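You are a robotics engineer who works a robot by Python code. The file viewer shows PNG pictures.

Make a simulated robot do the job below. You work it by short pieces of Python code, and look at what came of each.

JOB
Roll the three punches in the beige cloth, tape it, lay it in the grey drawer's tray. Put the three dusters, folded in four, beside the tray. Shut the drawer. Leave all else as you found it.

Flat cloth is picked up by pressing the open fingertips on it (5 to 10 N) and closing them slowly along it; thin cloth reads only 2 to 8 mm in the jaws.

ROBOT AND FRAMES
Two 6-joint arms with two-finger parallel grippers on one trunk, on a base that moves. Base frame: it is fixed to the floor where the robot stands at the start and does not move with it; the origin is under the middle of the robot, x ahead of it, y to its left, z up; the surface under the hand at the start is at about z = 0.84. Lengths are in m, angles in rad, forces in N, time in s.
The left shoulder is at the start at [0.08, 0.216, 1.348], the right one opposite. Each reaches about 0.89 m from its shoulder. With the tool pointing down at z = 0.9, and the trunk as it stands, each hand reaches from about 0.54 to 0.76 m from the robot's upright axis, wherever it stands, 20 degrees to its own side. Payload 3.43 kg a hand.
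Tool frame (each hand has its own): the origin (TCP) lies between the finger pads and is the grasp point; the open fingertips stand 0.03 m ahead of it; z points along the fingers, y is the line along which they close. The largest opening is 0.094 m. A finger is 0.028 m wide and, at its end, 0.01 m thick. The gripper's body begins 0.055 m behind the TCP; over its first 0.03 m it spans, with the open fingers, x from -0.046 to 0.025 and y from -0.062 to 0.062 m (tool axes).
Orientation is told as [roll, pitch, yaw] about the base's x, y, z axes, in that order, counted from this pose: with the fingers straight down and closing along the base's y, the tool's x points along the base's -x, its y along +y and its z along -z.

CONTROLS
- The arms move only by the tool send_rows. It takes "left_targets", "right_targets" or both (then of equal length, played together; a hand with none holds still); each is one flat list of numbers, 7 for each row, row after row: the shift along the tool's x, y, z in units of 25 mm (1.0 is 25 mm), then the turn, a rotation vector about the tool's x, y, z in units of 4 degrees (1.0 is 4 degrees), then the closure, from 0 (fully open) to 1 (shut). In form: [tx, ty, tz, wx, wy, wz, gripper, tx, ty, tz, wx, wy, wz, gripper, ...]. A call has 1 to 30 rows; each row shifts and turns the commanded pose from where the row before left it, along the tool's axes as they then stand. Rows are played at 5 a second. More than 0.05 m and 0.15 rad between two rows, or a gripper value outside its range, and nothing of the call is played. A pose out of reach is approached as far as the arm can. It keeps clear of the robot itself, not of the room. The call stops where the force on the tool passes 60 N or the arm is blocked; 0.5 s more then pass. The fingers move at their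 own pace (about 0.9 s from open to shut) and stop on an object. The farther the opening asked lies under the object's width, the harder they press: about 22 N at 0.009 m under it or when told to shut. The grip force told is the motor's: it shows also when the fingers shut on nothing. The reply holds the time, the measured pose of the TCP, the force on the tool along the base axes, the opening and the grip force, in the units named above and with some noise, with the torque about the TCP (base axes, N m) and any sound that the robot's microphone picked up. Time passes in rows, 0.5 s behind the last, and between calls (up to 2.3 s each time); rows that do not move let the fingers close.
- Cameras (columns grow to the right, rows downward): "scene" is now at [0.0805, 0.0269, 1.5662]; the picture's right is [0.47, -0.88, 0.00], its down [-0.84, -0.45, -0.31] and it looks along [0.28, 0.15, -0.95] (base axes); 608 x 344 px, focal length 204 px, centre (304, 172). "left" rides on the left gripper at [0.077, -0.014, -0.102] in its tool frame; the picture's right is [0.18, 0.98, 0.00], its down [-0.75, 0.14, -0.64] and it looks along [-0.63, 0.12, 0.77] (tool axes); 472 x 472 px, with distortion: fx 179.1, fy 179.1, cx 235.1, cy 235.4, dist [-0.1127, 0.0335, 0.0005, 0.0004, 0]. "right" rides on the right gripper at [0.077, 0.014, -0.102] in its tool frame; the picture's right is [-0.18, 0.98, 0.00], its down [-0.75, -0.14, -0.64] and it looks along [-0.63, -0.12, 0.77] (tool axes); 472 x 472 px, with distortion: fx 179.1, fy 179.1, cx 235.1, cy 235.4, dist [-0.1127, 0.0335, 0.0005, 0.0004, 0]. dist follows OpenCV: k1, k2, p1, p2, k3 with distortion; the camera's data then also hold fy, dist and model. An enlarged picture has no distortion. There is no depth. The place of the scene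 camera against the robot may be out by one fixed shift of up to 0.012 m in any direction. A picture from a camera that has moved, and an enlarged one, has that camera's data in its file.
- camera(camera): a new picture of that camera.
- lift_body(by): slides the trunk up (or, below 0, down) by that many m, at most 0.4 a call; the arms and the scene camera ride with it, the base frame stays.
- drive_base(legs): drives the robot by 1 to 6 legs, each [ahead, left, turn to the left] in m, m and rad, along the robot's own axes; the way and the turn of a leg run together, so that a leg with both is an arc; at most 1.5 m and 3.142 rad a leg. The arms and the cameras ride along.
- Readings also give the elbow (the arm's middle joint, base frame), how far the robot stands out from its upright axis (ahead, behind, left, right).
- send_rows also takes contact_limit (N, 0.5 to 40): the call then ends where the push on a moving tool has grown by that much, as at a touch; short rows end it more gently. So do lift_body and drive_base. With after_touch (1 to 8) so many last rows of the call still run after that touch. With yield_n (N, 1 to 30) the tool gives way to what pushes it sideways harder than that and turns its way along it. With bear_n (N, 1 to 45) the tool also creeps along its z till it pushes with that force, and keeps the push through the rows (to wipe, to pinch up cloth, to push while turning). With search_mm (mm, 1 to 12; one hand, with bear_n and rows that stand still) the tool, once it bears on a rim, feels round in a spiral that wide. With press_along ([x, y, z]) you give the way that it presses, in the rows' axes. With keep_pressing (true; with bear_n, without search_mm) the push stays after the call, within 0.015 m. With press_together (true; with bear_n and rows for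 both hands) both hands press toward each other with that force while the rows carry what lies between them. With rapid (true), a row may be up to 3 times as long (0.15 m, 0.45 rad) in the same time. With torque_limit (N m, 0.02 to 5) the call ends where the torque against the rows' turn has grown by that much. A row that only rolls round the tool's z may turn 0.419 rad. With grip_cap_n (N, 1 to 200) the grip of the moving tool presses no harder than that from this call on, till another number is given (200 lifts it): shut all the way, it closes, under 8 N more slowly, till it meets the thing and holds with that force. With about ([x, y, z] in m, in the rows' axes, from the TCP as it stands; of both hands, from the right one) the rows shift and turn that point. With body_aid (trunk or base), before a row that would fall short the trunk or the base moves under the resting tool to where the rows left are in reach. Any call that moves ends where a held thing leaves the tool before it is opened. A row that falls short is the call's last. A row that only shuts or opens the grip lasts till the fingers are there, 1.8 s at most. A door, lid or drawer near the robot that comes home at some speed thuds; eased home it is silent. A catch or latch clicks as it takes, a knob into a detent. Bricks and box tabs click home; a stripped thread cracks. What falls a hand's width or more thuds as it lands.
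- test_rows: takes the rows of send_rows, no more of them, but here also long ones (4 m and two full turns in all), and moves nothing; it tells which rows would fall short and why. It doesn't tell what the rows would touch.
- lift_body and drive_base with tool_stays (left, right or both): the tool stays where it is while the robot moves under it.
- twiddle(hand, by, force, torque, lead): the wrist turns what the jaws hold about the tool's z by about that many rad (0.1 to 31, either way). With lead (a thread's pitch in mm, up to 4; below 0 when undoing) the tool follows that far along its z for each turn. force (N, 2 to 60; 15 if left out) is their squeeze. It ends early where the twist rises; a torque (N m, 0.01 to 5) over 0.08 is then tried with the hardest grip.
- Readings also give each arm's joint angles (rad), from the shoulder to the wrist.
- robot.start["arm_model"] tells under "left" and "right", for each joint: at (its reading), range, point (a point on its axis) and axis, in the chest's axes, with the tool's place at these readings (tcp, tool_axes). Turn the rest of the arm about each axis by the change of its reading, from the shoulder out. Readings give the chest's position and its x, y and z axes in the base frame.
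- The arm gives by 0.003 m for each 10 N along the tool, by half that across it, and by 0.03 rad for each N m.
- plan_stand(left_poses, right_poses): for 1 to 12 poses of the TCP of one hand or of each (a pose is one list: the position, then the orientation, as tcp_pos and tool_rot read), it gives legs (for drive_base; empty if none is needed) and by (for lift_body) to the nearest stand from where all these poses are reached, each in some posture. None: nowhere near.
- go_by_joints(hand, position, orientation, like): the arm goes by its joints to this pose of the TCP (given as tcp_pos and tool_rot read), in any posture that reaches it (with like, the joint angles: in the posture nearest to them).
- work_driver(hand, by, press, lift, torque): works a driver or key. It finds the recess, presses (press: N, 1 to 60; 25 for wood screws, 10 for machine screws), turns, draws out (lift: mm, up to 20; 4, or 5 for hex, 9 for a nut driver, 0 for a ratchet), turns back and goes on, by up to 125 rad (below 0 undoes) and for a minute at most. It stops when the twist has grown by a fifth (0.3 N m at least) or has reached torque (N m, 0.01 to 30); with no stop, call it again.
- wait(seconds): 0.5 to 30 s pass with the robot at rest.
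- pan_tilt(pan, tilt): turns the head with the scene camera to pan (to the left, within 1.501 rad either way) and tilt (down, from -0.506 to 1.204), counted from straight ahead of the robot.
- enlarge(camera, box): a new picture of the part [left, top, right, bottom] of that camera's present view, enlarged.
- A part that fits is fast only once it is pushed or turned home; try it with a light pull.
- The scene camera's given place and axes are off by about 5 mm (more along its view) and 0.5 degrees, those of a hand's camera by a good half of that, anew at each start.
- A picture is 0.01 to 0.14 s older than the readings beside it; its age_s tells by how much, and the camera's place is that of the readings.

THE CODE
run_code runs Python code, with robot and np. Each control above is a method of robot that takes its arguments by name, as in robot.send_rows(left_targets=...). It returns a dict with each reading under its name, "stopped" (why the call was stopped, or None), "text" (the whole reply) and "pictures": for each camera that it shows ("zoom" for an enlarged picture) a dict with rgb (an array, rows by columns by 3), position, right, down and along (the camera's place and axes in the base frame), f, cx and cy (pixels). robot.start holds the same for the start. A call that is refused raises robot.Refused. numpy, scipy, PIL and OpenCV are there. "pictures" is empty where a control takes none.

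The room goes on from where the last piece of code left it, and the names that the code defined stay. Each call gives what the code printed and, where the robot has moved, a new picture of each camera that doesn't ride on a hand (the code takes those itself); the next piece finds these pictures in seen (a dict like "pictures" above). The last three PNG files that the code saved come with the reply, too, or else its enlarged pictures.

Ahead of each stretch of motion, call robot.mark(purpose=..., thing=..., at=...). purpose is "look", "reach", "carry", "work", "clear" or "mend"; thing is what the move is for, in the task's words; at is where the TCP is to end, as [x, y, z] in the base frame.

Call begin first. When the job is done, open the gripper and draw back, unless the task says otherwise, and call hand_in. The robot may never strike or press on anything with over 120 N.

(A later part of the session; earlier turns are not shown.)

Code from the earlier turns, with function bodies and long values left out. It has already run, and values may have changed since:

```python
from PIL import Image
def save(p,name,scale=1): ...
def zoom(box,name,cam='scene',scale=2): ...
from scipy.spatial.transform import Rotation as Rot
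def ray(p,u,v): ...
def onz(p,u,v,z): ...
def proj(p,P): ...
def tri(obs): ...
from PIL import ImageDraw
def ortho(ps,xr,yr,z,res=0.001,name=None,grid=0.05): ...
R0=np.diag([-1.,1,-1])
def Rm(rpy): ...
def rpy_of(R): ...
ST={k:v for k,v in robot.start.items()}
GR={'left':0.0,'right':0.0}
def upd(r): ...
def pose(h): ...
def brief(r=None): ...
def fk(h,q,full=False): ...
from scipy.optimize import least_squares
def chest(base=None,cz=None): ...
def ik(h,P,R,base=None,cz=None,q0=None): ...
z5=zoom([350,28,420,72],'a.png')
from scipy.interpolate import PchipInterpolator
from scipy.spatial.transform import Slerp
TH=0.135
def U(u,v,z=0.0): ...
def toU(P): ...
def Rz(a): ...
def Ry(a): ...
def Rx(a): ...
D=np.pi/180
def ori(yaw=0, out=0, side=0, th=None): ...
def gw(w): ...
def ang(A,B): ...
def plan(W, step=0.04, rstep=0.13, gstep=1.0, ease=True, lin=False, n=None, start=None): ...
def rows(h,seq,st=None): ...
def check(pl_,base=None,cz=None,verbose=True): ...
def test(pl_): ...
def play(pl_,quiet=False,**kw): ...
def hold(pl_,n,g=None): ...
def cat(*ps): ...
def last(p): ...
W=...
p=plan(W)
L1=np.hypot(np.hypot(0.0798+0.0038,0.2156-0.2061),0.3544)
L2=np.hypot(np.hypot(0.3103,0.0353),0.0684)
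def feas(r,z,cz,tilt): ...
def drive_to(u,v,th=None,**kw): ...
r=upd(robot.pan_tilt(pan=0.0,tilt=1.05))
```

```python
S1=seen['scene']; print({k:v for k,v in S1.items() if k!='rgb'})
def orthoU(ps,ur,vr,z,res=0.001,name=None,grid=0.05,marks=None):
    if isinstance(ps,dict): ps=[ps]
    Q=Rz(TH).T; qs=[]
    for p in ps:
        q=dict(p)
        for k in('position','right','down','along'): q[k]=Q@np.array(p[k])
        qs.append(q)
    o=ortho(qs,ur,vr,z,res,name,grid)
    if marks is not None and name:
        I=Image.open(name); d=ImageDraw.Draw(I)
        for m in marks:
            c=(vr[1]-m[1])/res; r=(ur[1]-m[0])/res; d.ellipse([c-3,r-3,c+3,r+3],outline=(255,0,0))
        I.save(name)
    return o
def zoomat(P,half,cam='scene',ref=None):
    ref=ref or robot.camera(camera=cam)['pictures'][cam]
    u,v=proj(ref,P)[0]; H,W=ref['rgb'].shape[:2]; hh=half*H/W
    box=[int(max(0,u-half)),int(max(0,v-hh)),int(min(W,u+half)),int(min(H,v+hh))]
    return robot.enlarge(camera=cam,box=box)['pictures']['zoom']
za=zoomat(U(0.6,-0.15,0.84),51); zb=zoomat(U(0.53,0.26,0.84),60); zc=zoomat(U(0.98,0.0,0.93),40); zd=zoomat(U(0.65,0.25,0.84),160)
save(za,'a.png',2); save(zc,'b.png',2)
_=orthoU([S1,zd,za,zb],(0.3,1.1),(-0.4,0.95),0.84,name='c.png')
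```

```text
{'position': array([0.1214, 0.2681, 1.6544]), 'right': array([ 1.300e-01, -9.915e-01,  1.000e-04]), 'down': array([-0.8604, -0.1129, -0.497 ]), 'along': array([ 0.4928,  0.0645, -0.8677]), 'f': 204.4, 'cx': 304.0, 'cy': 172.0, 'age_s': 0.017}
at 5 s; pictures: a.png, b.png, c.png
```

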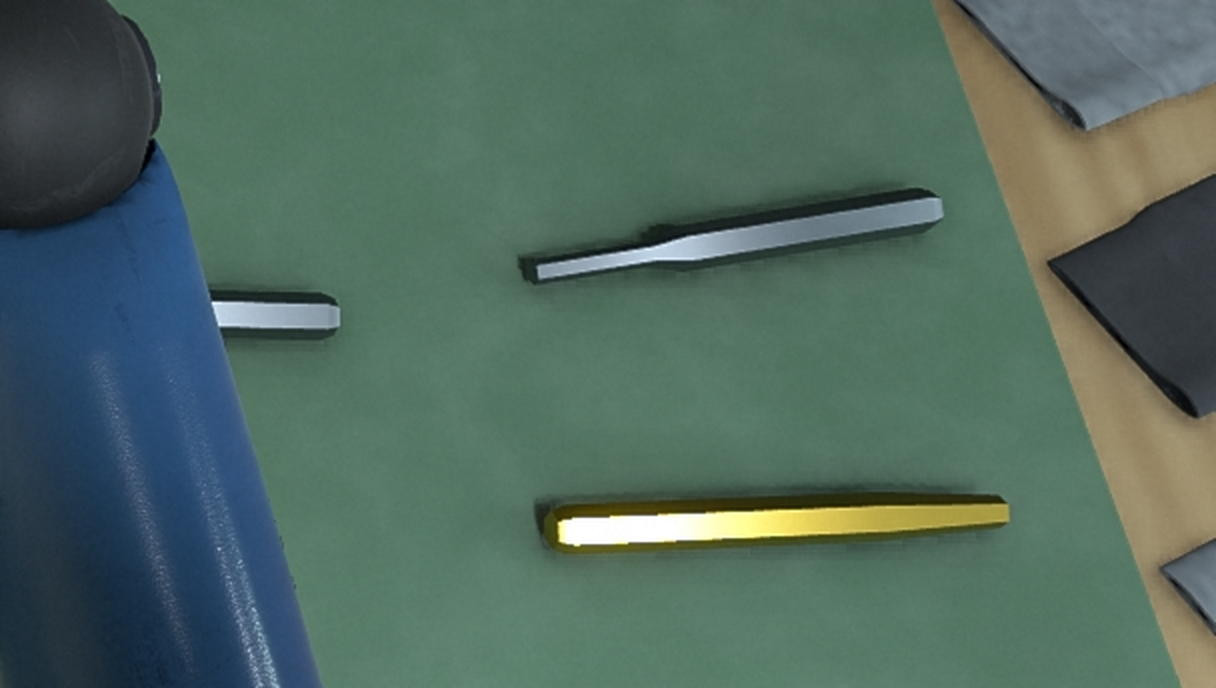

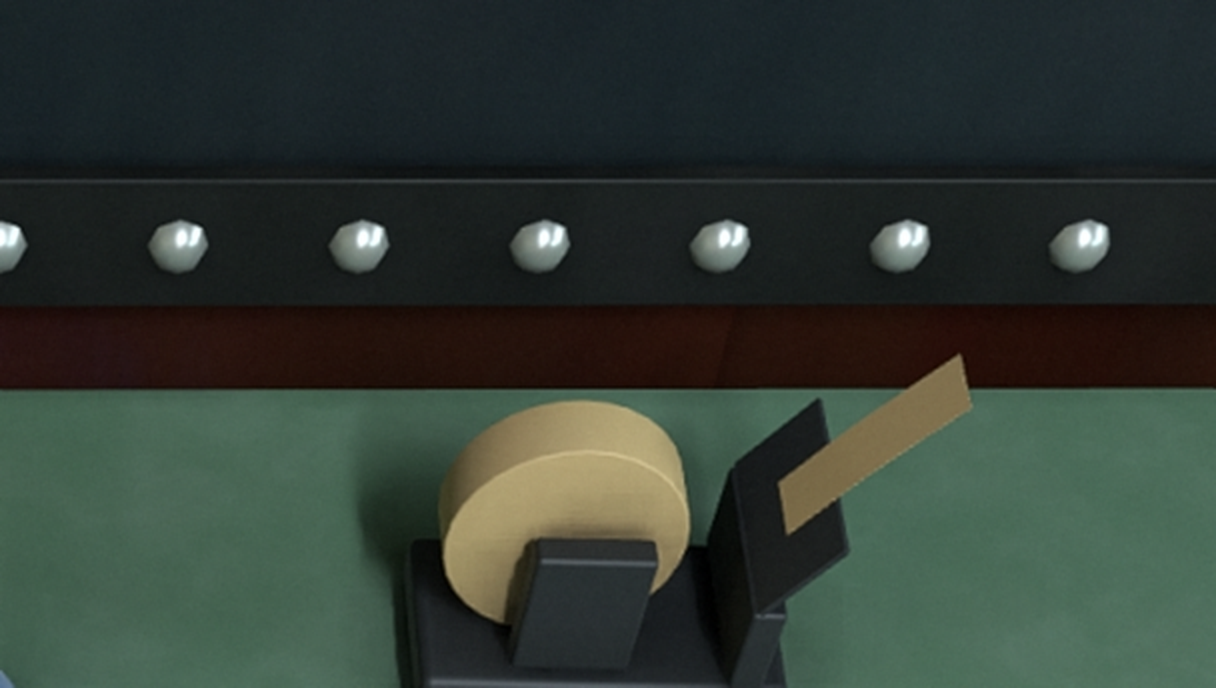

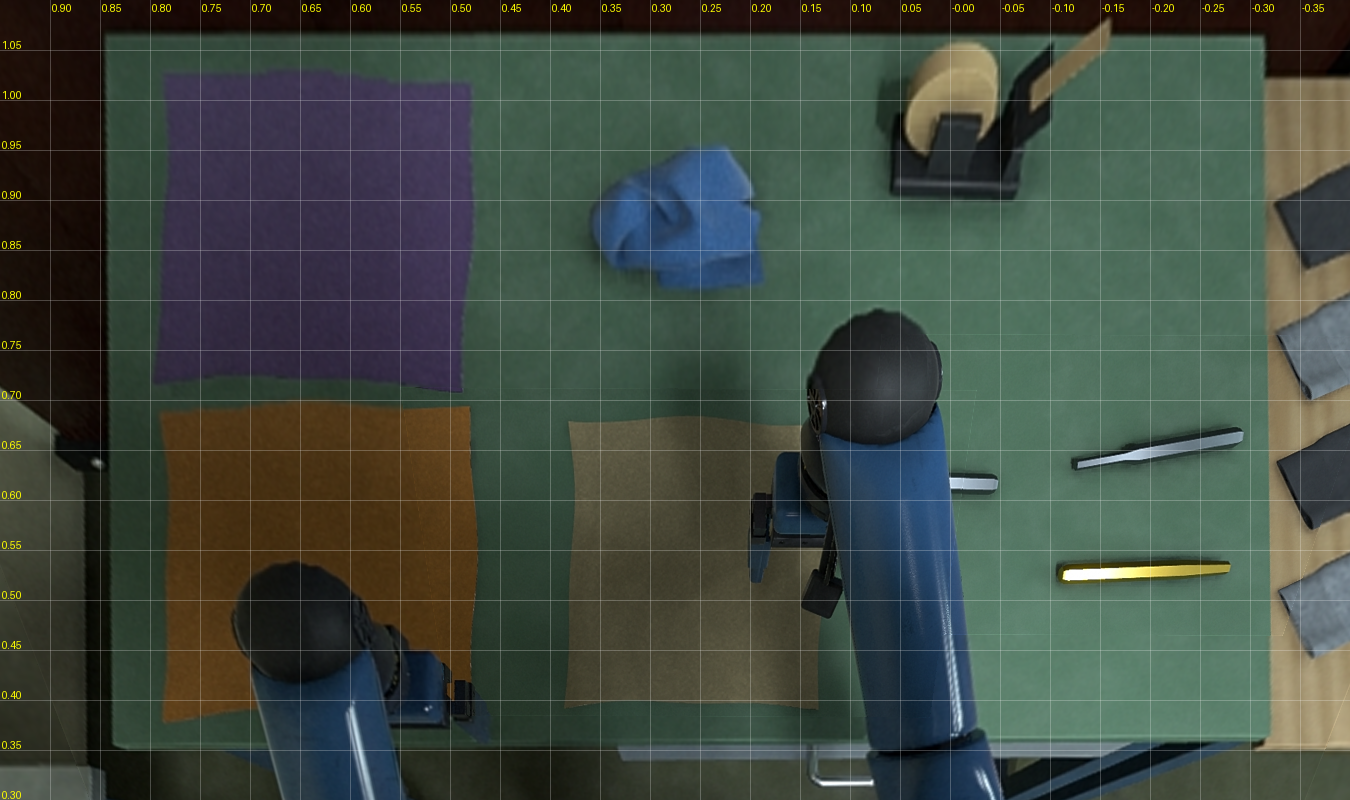

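```python
def tips(h):
    P,R=pose(h); w=ST[h+'_width']/2; o=[]
    for s in(-1,1):
        o.append([P+R@np.array([x,s*y,0.03]) for x,y in((-.014,w),(.014,w),(.014,w+.01),(-.014,w+.01))])
    return np.array(o)
def draw(p,name,polys=(),pts=(),scale=2):
    I=Image.fromarray(np.asarray(p['rgb']).astype(np.uint8)); I=I.resize((int(I.width*scale),int(I.height*scale)),Image.LANCZOS); d=ImageDraw.Draw(I)
    for q in polys:
        uv=(proj(p,q)+.5)*scale; d.line([tuple(a) for a in uv]+[tuple(uv[0])],fill=(255,0,0))
    for q in pts:
        u,v=(proj(p,q)[0]+.5)*scale; d.ellipse([u-3,v-3,u+3,v+3],outline=(255,255,0))
    I.save(name)
zr=zoomat(pose('right')[0],40); draw(zr,'a.png',tips('right'))
zl=zoomat(pose('left')[0],40); draw(zl,'b.png',tips('left'))
pr1=robot.camera(camera='right')['pictures']['right']; draw(pr1,'c.png',tips('right'))
pl1=robot.camera(camera='left')['pictures']['left']
print('tape')
for a,b in(((946,158),(961,354)),((927,222),(971,405)),((690,301),(779,484)),((669,364),(788,533)),((780,204),(821,398)),((718,388),(848,550)),((598,460),(757,613))):
    X,e=tri([(z5,a[0]/2,a[1]/2),(zc,b[0]/2,b[1]/2)]); print(toU(X).round(4),np.round(e,4))
```

```text
tape
[ 0.9477 -0.1025  0.9566] [0.0004 0.0004]
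[ 0.9269 -0.1027  0.9545] [0.0002 0.0002]
[ 0.9471 -0.0576  0.9025] [0.0001 0.0001]
[ 0.9259 -0.0578  0.9005] [0.0005 0.0005]
[ 0.9709 -0.0713  0.9175] [0.0005 0.0005]
[ 0.903  -0.0702  0.9156] [0.0003 0.0003]
[ 0.9073 -0.0492  0.8826] [0.0004 0.0004]
at 5 s; pictures: a.png, b.png, c.png
```

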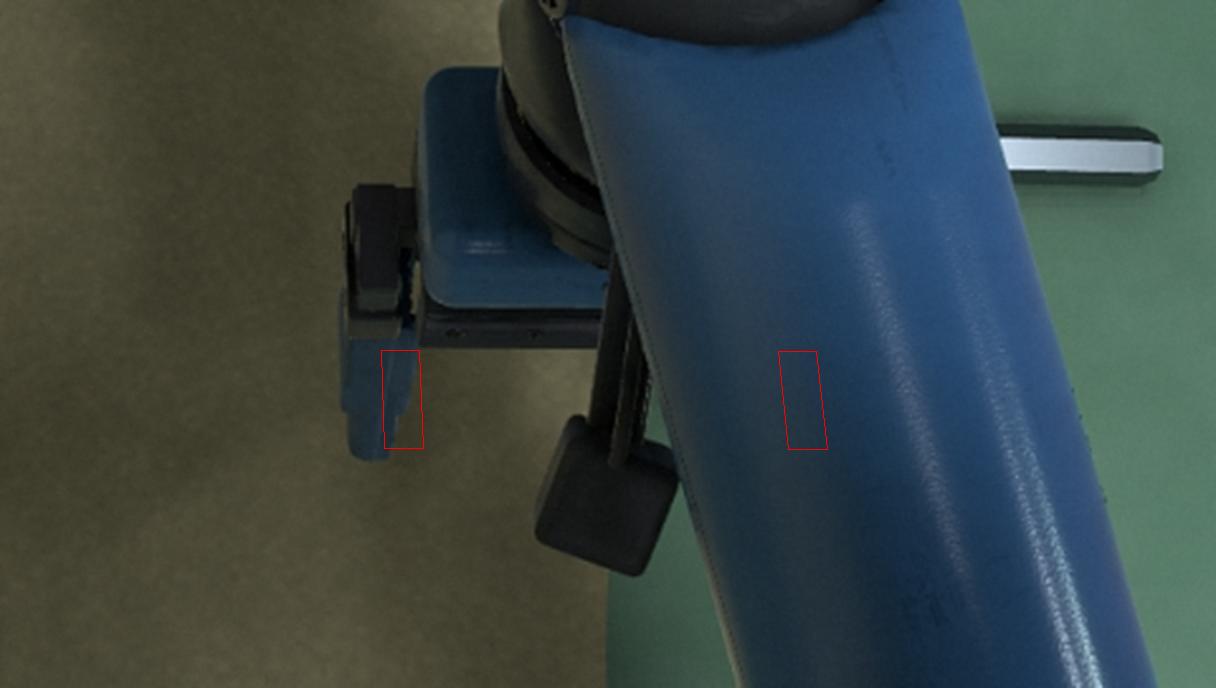

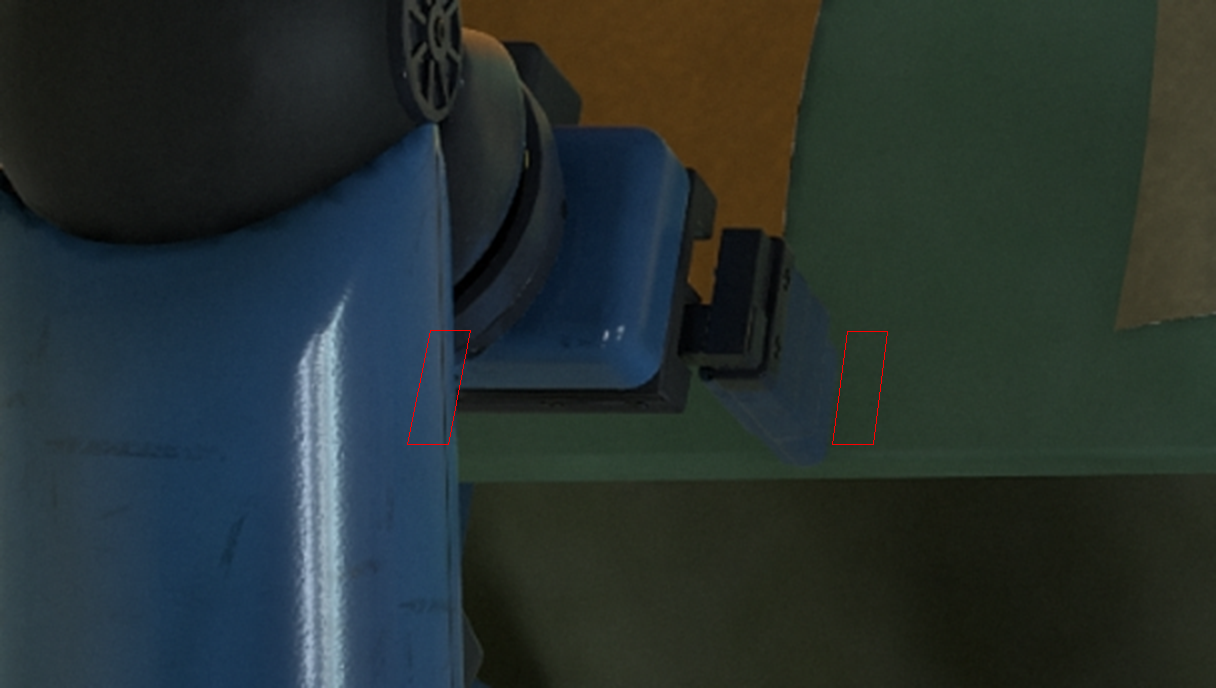

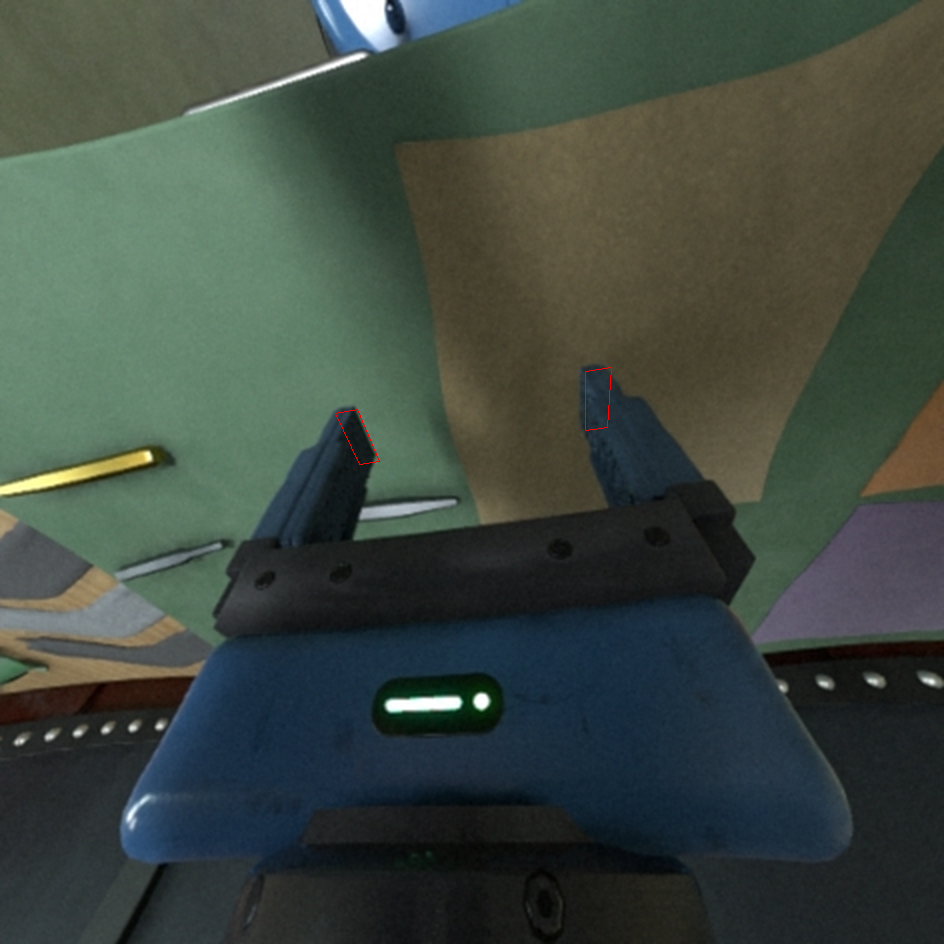

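```python
save(pl1,'a.png',2)
_=orthoU([pr1],(0.33,0.73),(-0.2,0.42),0.84,res=0.0005,name='b.png')
_=orthoU([S1,zd,za,zb],(0.33,0.73),(-0.2,0.42),0.84,res=0.0005,name='c.png')
```

```text
at 5 s; pictures: a.png, b.png, c.png
```

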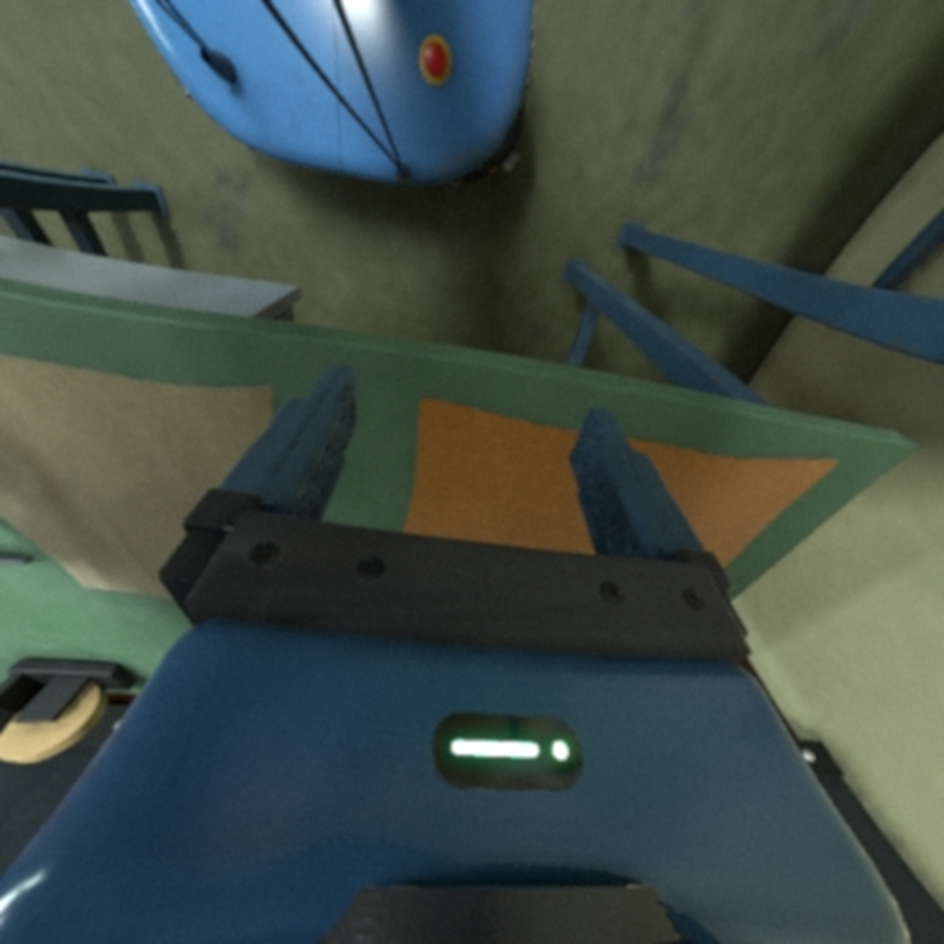

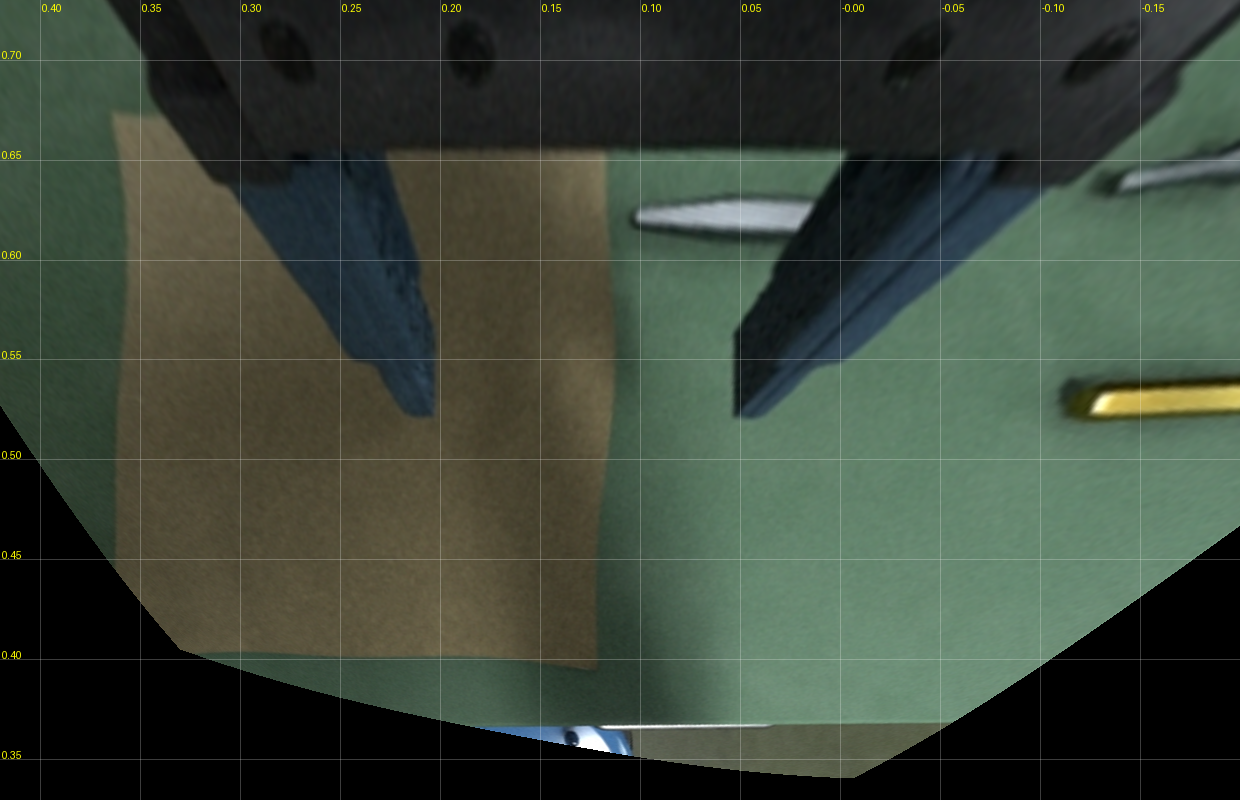

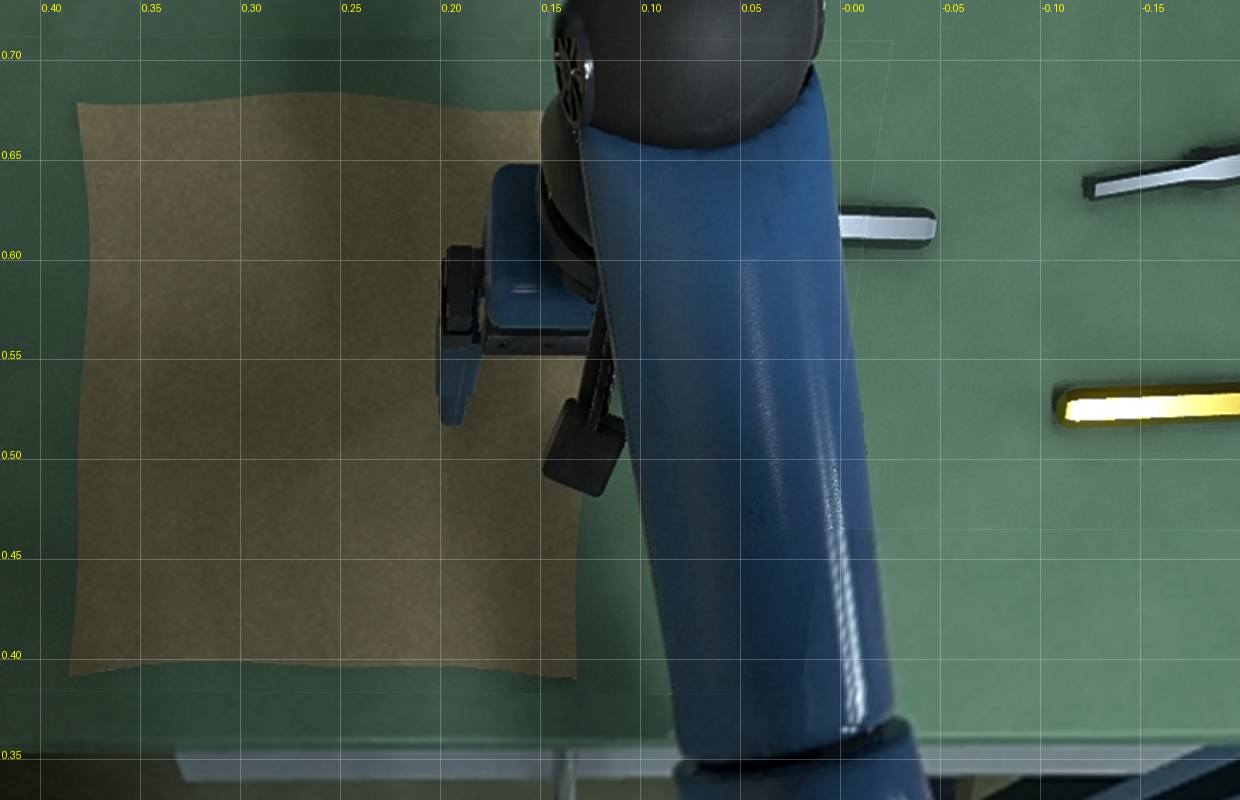

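```python
CAL={'scene':np.zeros(6),'left':np.zeros(6),'right':np.zeros(6)}
def cor(p,cam,c=None):
    c=CAL[cam] if c is None else c
    M=np.array([p['right'],p['down'],p['along']],float).T
    q=dict(p); q['position']=np.array(p['position'])+M@c[:3]; M2=M@Rot.from_rotvec(c[3:]).as_matrix()
    q['right'],q['down'],q['along']=M2.T; return q
def sc(u,v,p=S1): return tuple(proj(p,U(u,v,0.84))[0])
def o2(px,py): return sc(0.73-py*0.0005,0.42-px*0.0005)
def o1(px,py): return sc(1.1-py*0.001,0.95-px*0.001)
h2=lambda x,y:(x/2-.25,y/2-.25)
PTS=[[('right',pr1,h2(397,143)),('scene',S1,o2(576,679))],
     [('right',pr1,h2(761,500)),('scene',S1,o2(78,102))],
     [('left',pl1,h2(270,386)),('scene',S1,o2(69,675))],
     [('left',pl1,h2(838,460)),('scene',S1,o1(163,721))],
     [('right',pr1,h2(860,495)),('scene',S1,o1(469,407))],
     [('right',pr1,h2(858,505)),('scene',S1,o1(462,392))]]
Tr,Tl=tips('right'),tips('left')
KN=[('scene',zr,h2(351,460),Tr[1][2]),('scene',zr,h2(388,460),Tr[1][1]),('scene',zl,h2(824,463),Tl[0][2]),
    ('right',pr1,h2(583,365),Tr[1][1]),('right',pr1,h2(355,406),Tr[0][1]),('right',pr1,h2(375,457),Tr[0][0]),
    ('left',pl1,h2(353,365),Tl[0][1]),('left',pl1,h2(590,408),Tl[1][1]),('left',pl1,h2(569,458),Tl[1][0])]
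def solve(PTS,KN,zt=None):
    def f(x):
        C={'scene':x[:6],'left':x[6:12],'right':x[12:18]}; z=x[18]; r=[]
        r+=list(x[:6]/np.array([.008,.008,.01,.007,.007,.007]))
        for k in(6,12): r+=list(x[k:k+6]/np.array([.002,.002,.003,.005,.005,.005]))
        if zt is not None: r.append((z-zt)/0.0005)
        for ob in PTS:
            Q=[onz(cor(p,c,C[c]),uv[0],uv[1],z) for c,p,uv in ob]
            for q in Q[1:]: r+=list((q-Q[0])[:2]/0.002)
        for c,p,uv,X in KN:
            o,d=ray(cor(p,c,C[c]),*uv); e=(X-o)-d*((X-o)@d); r+=list(e/0.0012)
        return np.array(r)
    s=least_squares(f,np.r_[np.zeros(18),0.835],x_scale=0.005)
    print(s.x.round(4),np.round(s.fun[18:],1)); return s.x
x=solve(PTS,KN)
CAL={'scene':x[:6],'left':x[6:12],'right':x[12:18]}; ZT=x[18]
_=orthoU([cor(p,'scene') for p in(S1,zd,za,zb)],(0.33,0.73),(-0.33,0.42),ZT+0.01,res=0.0005,name='c.png')
```

```text
[ 4.800e-03 -1.600e-03  1.110e-02  1.000e-04  5.200e-03 -3.500e-03
  4.000e-04 -1.600e-03  3.600e-03  8.000e-04  1.400e-03  2.500e-03
  3.000e-04  1.400e-03 -2.000e-04 -2.500e-03  4.100e-03  2.700e-03
  8.363e-01] [ 0.1 -0.5 -0.  -1.3 -0.4  0.7  0.3  0.2  0.   0.3  0.   1.   0.1  0.1
  0.   0.1 -0.4  0.   0.   0.4  0.1  0.4 -0.1  0.1 -0.3 -0.2 -0.1  0.2
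  0.7 -0.2  0.   0.5 -0.1 -0.7 -0.2 -0.4  0.6 -0.7 -0. ]
at 5 s; pictures: c.png
```

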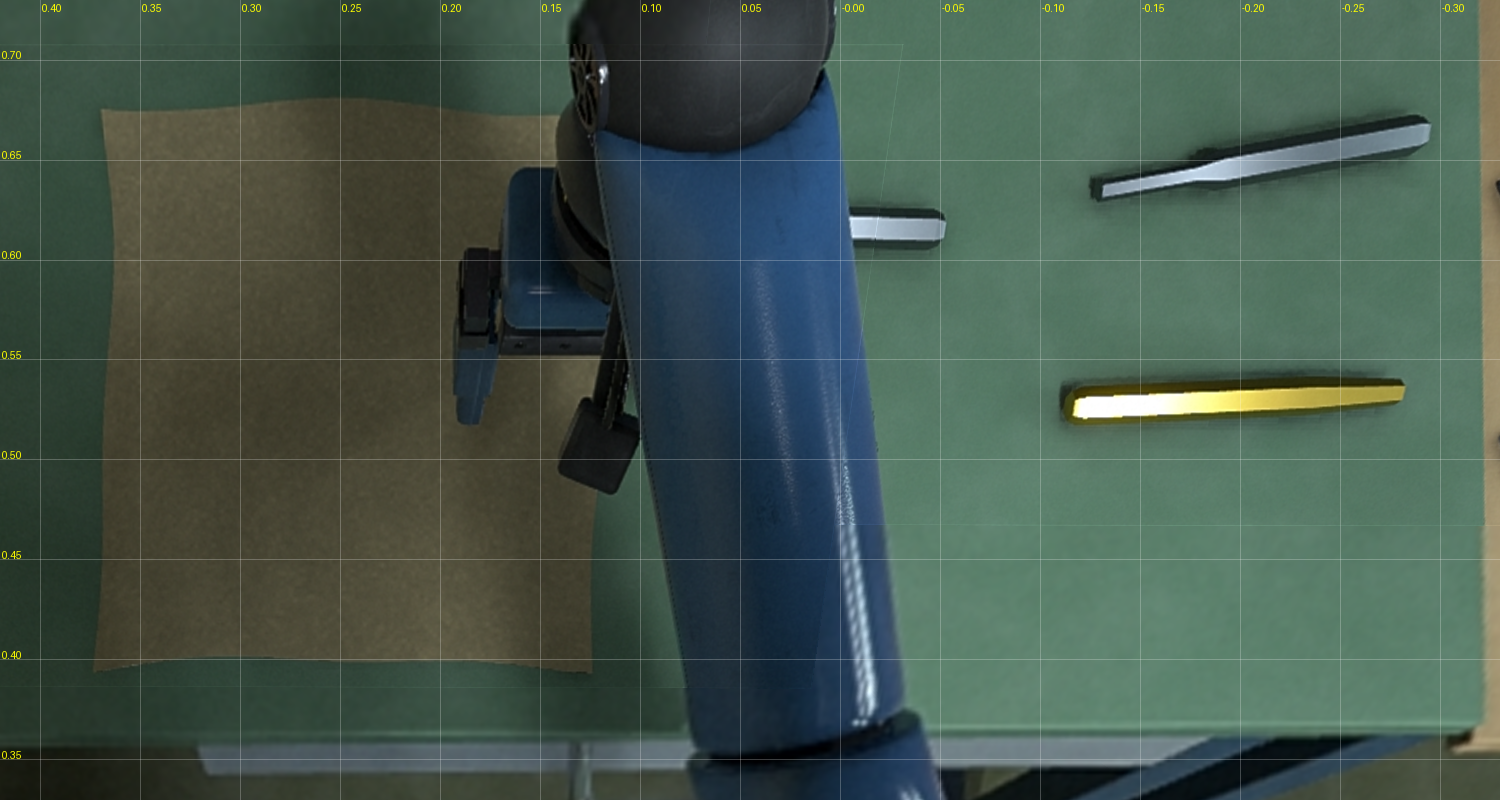

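```python
def hand(h): return cor(robot.camera(camera=h)['pictures'][h],h)
def zs(P,half):
    return cor(zoomat(P,half),'scene')
def go(W,quiet=False,chk=True,**kw):
    pk={k:kw.pop(k) for k in('step','rstep','gstep','ease','lin','n') if k in kw}
    p=plan(W,**pk)
    if chk:
        res=check(p,verbose=False)
        if max(res.values())>0.003: check(p); raise Exception('out of reach')
    return play(p,quiet,**kw)
def mark(purpose,thing,P): robot.mark(purpose=purpose,thing=thing,at=[float(round(x,3)) for x in P])
mark('reach','first punch',U(0.617,0.02,0.869))
r=go({'right':[(U(0.60,0.035,0.935),ori(85),gw(0.05)),(U(0.617,0.02,0.895),ori(90),None)]})
ph=hand('right'); draw(ph,'a.png',tips('right'))
_=orthoU([ph],(0.52,0.72),(-0.1,0.2),ZT+0.01,res=0.0004,name='b.png',grid=0.02)
print(toU(pose('right')[0]))
```

```text
t=8.6 stop=None base=[0.0203, 0.2529, 0.126] chestz=1.4225
 left: p=[0.291, 0.533, 0.9312] rot=[-0.002, 0.0, 0.129] F=[0.5, 1.7, 0.3] w=0.094 g=0.1 q=[0.113, -0.335, 0.0, 2.238, 0.002, -1.902, -0.113]
 right: p=[0.6089, 0.1024, 0.8951] rot=[-0.002, 0.004, 1.705] F=[-1.7, -0.5, 0.4] w=0.0512 g=0.1 q=[0.023, 0.372, 0.0, 1.321, -0.003, -1.691, -1.599]
  | right joints allow a turn about the tool's z of: [4.538, -1.396]
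[0.61714187 0.01951626 0.8951    ]
at 9 s; pictures: scene, a.png, b.png
```

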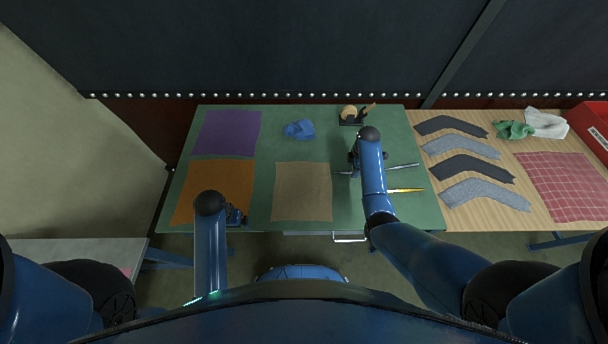

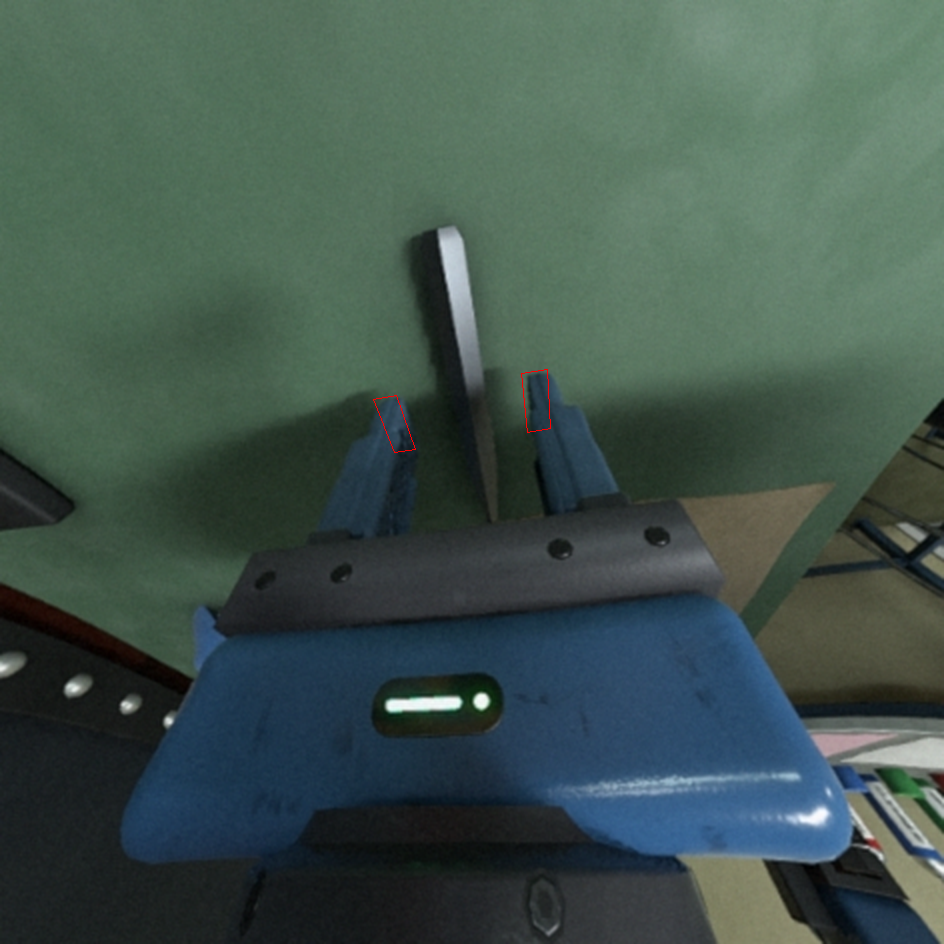

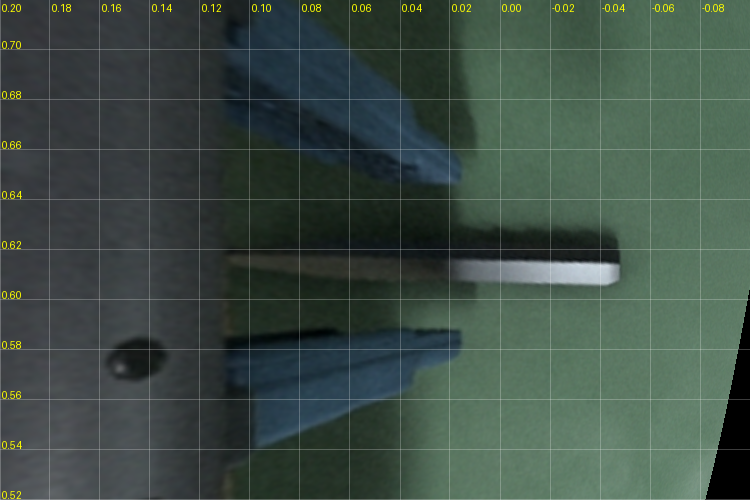

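```python
P,R=pose('right')
p=plan({'right':[(U(0.6162,0.02,0.856),ori(90.5),None)]},step=0.004,ease=False)
r=play(p,contact_limit=6)
```

```text
t=10.8 stop=stopped in row 9 (right hand): the force on the tool changed by as much as was asked; the commanded pose now lies on the row's line, as far along as the tool got base=[0.0203, 0.2529, 0.126] chestz=1.4224
 left: p=[0.2909, 0.533, 0.9312] rot=[-0.002, 0.0, 0.129] F=[0.2, -0.4, -0.2] w=0.094 g=0.0 q=[0.113, -0.335, 0.0, 2.238, 0.002, -1.902, -0.113]
 right: p=[0.6082, 0.1035, 0.8698] rot=[0.0, 0.0, 1.709] F=[0.1, -0.1, 0.5] w=0.0512 g=0.8 q=[0.021, 0.375, 0.0, 1.237, 0.0, -1.613, -1.6]
  | right joints allow a turn about the tool's z of: [4.538, -1.396]
  | stopped in row 9 (right hand): the force on the tool changed by as much as was asked; the commanded pose now lies on the row's line, as far along as the tool got
at 11 s; pictures: scene
```

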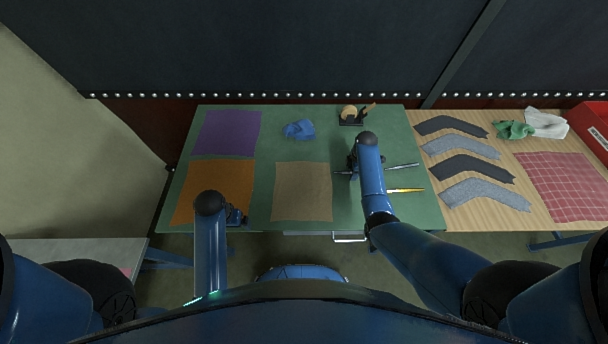

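```python
x=solve(PTS,KN,0.8395); CAL={'scene':x[:6],'left':x[6:12],'right':x[12:18]}; ZT=0.84
p=hold(plan({'right':[(U(0.6162,0.02,0.872),None,None)]},n=1),2,{'right':1.0})
r=play(p)
w1=ST['right_width']
if 0.012<w1<0.025:
    mark('carry','first punch',U(0.585,0.239,0.874))
    r=go({'right':[(U(0.613,0.035,0.905),ori(90.5),None),(U(0.587,0.215,0.905),ori(91),None),(U(0.585,0.239,0.876),ori(91),None)]},step=0.035)
    ph=hand('right'); draw(ph,'a.png',tips('right'))
    z=zs(U(0.55,0.247,0.84),60); _=orthoU([z],(0.36,0.72),(0.05,0.45),ZT+0.005,res=0.0005,name='b.png')
```

```text
[ 3.700e-03 -1.800e-03  1.190e-02 -3.000e-04  6.300e-03 -4.200e-03
  2.000e-04 -1.400e-03  2.500e-03 -0.000e+00  1.100e-03  2.500e-03
  2.000e-04  1.600e-03 -1.300e-03 -2.900e-03  6.100e-03  3.200e-03
  8.393e-01] [-0.3 -0.2 -0.6  0.  -1.1  0.   0.1  0.4  0.4 -0.   0.4 -0.   1.   0.1
  0.   0.   0.1 -0.5  0.1 -0.   0.5  0.2  0.5 -0.5  0.1 -0.2 -0.  -0.1
  0.1  0.8 -0.2 -0.1  1.  -0.2 -0.8 -0.4 -0.5  0.5 -0.8 -0.2]
t=11.9 stop=None base=[0.0202, 0.2529, 0.126] chestz=1.4225
 left: p=[0.2909, 0.533, 0.9312] rot=[-0.002, 0.0, 0.129] F=[0.1, -0.3, -0.3] w=0.094 g=0.1 q=[0.113, -0.335, 0.0, 2.238, 0.002, -1.902, -0.113]
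 right: p=[0.6077, 0.1034, 0.8723] rot=[0.0, 0.0, 1.709] F=[-0.3, 0.6, 0.2] w=0.0172 g=22.2 q=[0.021, 0.372, 0.0, 1.25, 0.0, -1.621, -1.6]
  | right joints allow a turn about the tool's z of: [4.538, -1.396]
t=14.2 stop=None base=[0.0203, 0.2529, 0.126] chestz=1.4225
 left: p=[0.2911, 0.5331, 0.9312] rot=[-0.002, 0.0, 0.129] F=[0.2, 0.0, -0.3] w=0.094 g=0.1 q=[0.113, -0.335, 0.0, 2.238, 0.002, -1.902, -0.113]
 right: p=[0.5472, 0.3148, 0.8763] rot=[0.002, -0.002, 1.726] F=[-1.8, -1.0, -0.9] w=0.0172 g=22.2 q=[-0.428, 0.412, 0.0, 1.203, 0.003, -1.613, -1.168]
  | right joints allow a turn about the tool's z of: [4.189, -1.745]
at 14 s; pictures: scene, a.png, b.png
```

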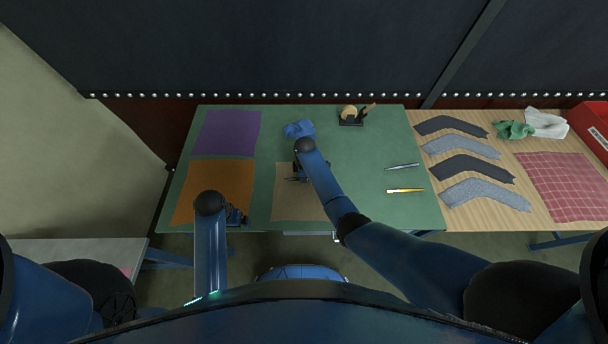

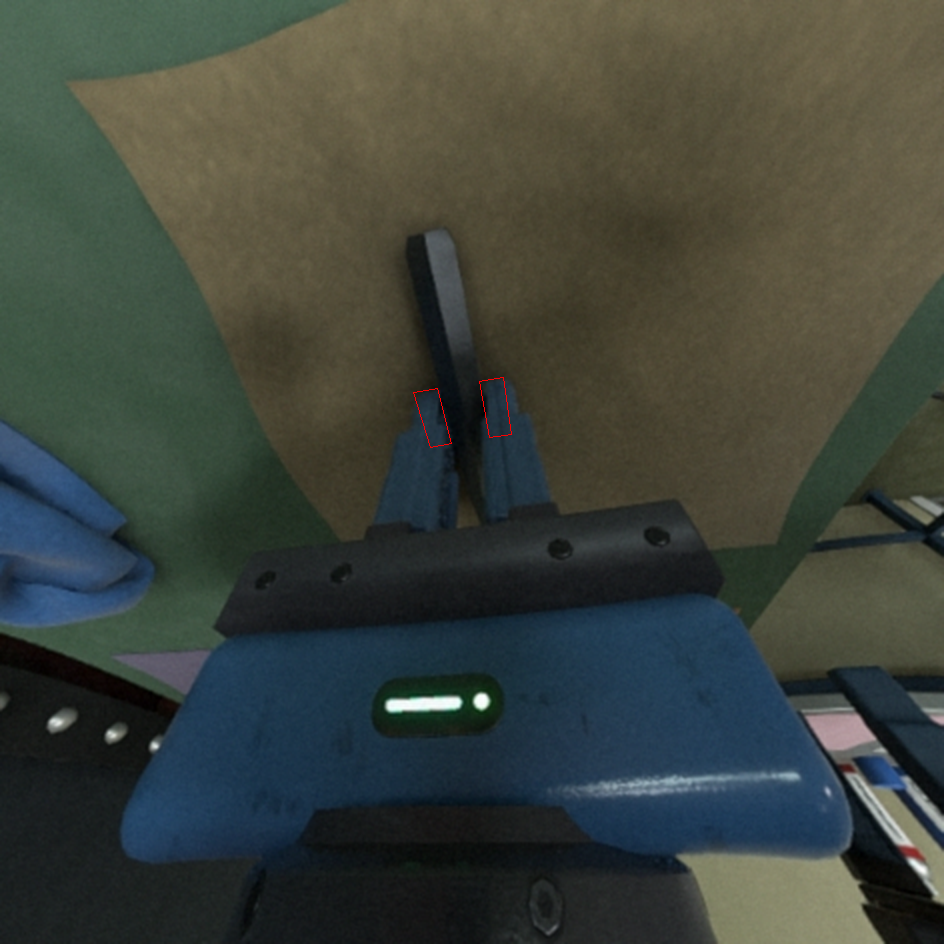

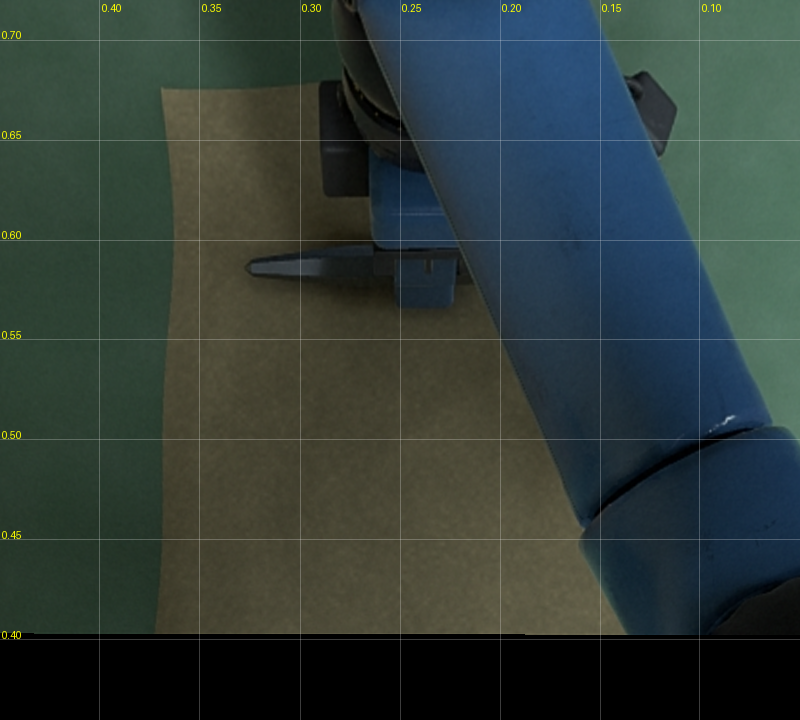

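```python
zA=cor(za,'scene')
for nm,a in(('P2 tip',(530,269)),('P2 head',(938,207)),('P3 head',(553,528)),('P3 tip',(1006,509))):
    print(nm,toU(onz(zA,*h2(*a),0.849)).round(4))
p=plan({'right':[(U(0.585,0.239,0.8738),None,None)]},n=1)
r=play(hold(p,1,{'right':gw(0.04)}),quiet=True)
mark('reach','brass punch',U(0.530,-0.187,0.872))
r=go({'right':[(U(0.584,0.232,0.91),ori(91),None),(U(0.535,-0.15,0.925),ori(93),gw(0.045)),(U(0.530,-0.187,0.895),ori(93),None)]},step=0.045)
ph=hand('right')
_=orthoU([ph],(0.45,0.70),(-0.32,-0.08),ZT+0.009,res=0.0003,name='a.png',grid=0.02)
z=zs(U(0.53,0.247,0.84),66); _=orthoU([z],(0.36,0.72),(0.05,0.45),ZT+0.005,res=0.0005,name='b.png')
```

```text
P2 tip [ 0.6342 -0.1276  0.849 ]
P2 head [ 0.6622 -0.2916  0.849 ]
P3 head [ 0.5263 -0.1142  0.849 ]
P3 tip [ 0.5337 -0.2798  0.849 ]
t=18.2 stop=None base=[0.0203, 0.2529, 0.126] chestz=1.4225
 left: p=[0.291, 0.533, 0.9312] rot=[-0.002, 0.0, 0.129] F=[0.4, 0.0, -0.4] w=0.094 g=0.0 q=[0.113, -0.335, 0.0, 2.238, 0.002, -1.902, -0.113]
 right: p=[0.5504, -0.1142, 0.8946] rot=[0.0, -0.002, 1.761] F=[-1.5, 0.2, 1.7] w=0.0432 g=0.1 q=[0.501, 0.283, 0.0, 1.45, 0.002, -1.733, -2.131]
  | right joints allow a turn about the tool's z of: [5.061, -0.873]
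at 18 s; pictures: scene, a.png, b.png
```

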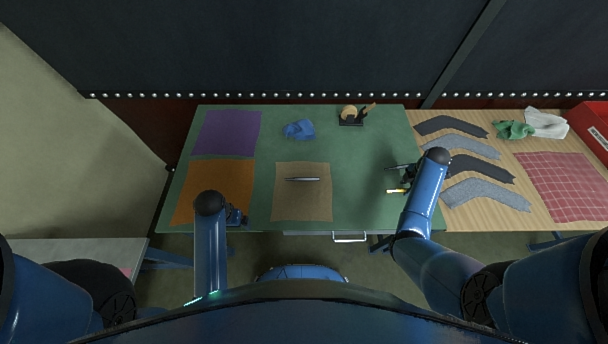

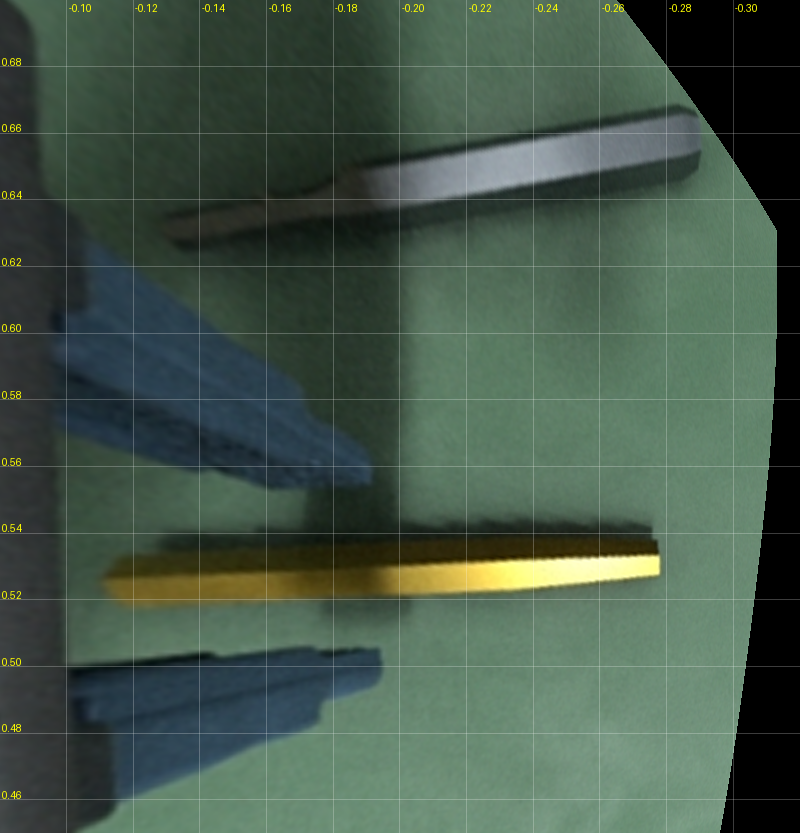

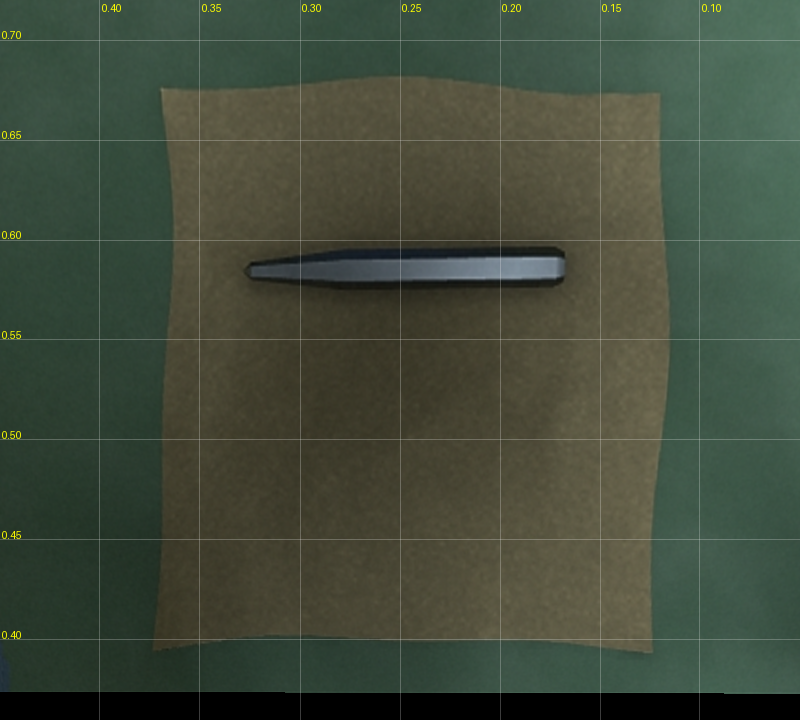

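```python
p=hold(plan({'right':[(U(0.529,-0.187,0.8722),ori(92.7),None)]},step=0.015),2,{'right':1.0})
r=play(p)
w1=ST['right_width']
if 0.012<w1<0.025:
    mark('carry','brass punch',U(0.554,0.256,0.874))
    r=go({'right':[(U(0.53,-0.17,0.905),ori(92.5),None),(U(0.551,0.23,0.908),ori(90.5),None),(U(0.5535,0.256,0.874),ori(90.5),None)]},step=0.04)
    ph=hand('right'); draw(ph,'a.png',tips('right'))
    z=zs(U(0.55,0.27,0.84),40); save(z,'b.png',2)
```

```text
t=20.3 stop=None base=[0.0202, 0.2529, 0.126] chestz=1.4225
 left: p=[0.2907, 0.533, 0.9313] rot=[-0.002, 0.0, 0.129] F=[0.2, 0.0, -0.4] w=0.094 g=0.1 q=[0.113, -0.335, 0.0, 2.238, 0.002, -1.902, -0.113]
 right: p=[0.5495, -0.1135, 0.8718] rot=[0.0, 0.0, 1.752] F=[-0.1, 0.0, 0.9] w=0.0176 g=22.0 q=[0.499, 0.279, 0.0, 1.382, 0.0, -1.663, -2.122]
  | right joints allow a turn about the tool's z of: [5.061, -0.873]
t=23.6 stop=None base=[0.0203, 0.2529, 0.126] chestz=1.4225
 left: p=[0.2911, 0.5331, 0.9312] rot=[-0.002, 0.0, 0.129] F=[0.2, 0.0, -0.5] w=0.094 g=0.1 q=[0.113, -0.335, 0.0, 2.238, 0.002, -1.902, -0.113]
 right: p=[0.5141, 0.3283, 0.8734] rot=[0.0, 0.002, 1.714] F=[0.8, -0.5, -1.7] w=0.0176 g=22.0 q=[-0.49, 0.349, 0.0, 1.29, -0.002, -1.639, -1.094]
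  | right joints allow a turn about the tool's z of: [4.014, -1.92]
at 24 s; pictures: scene, a.png, b.png
```

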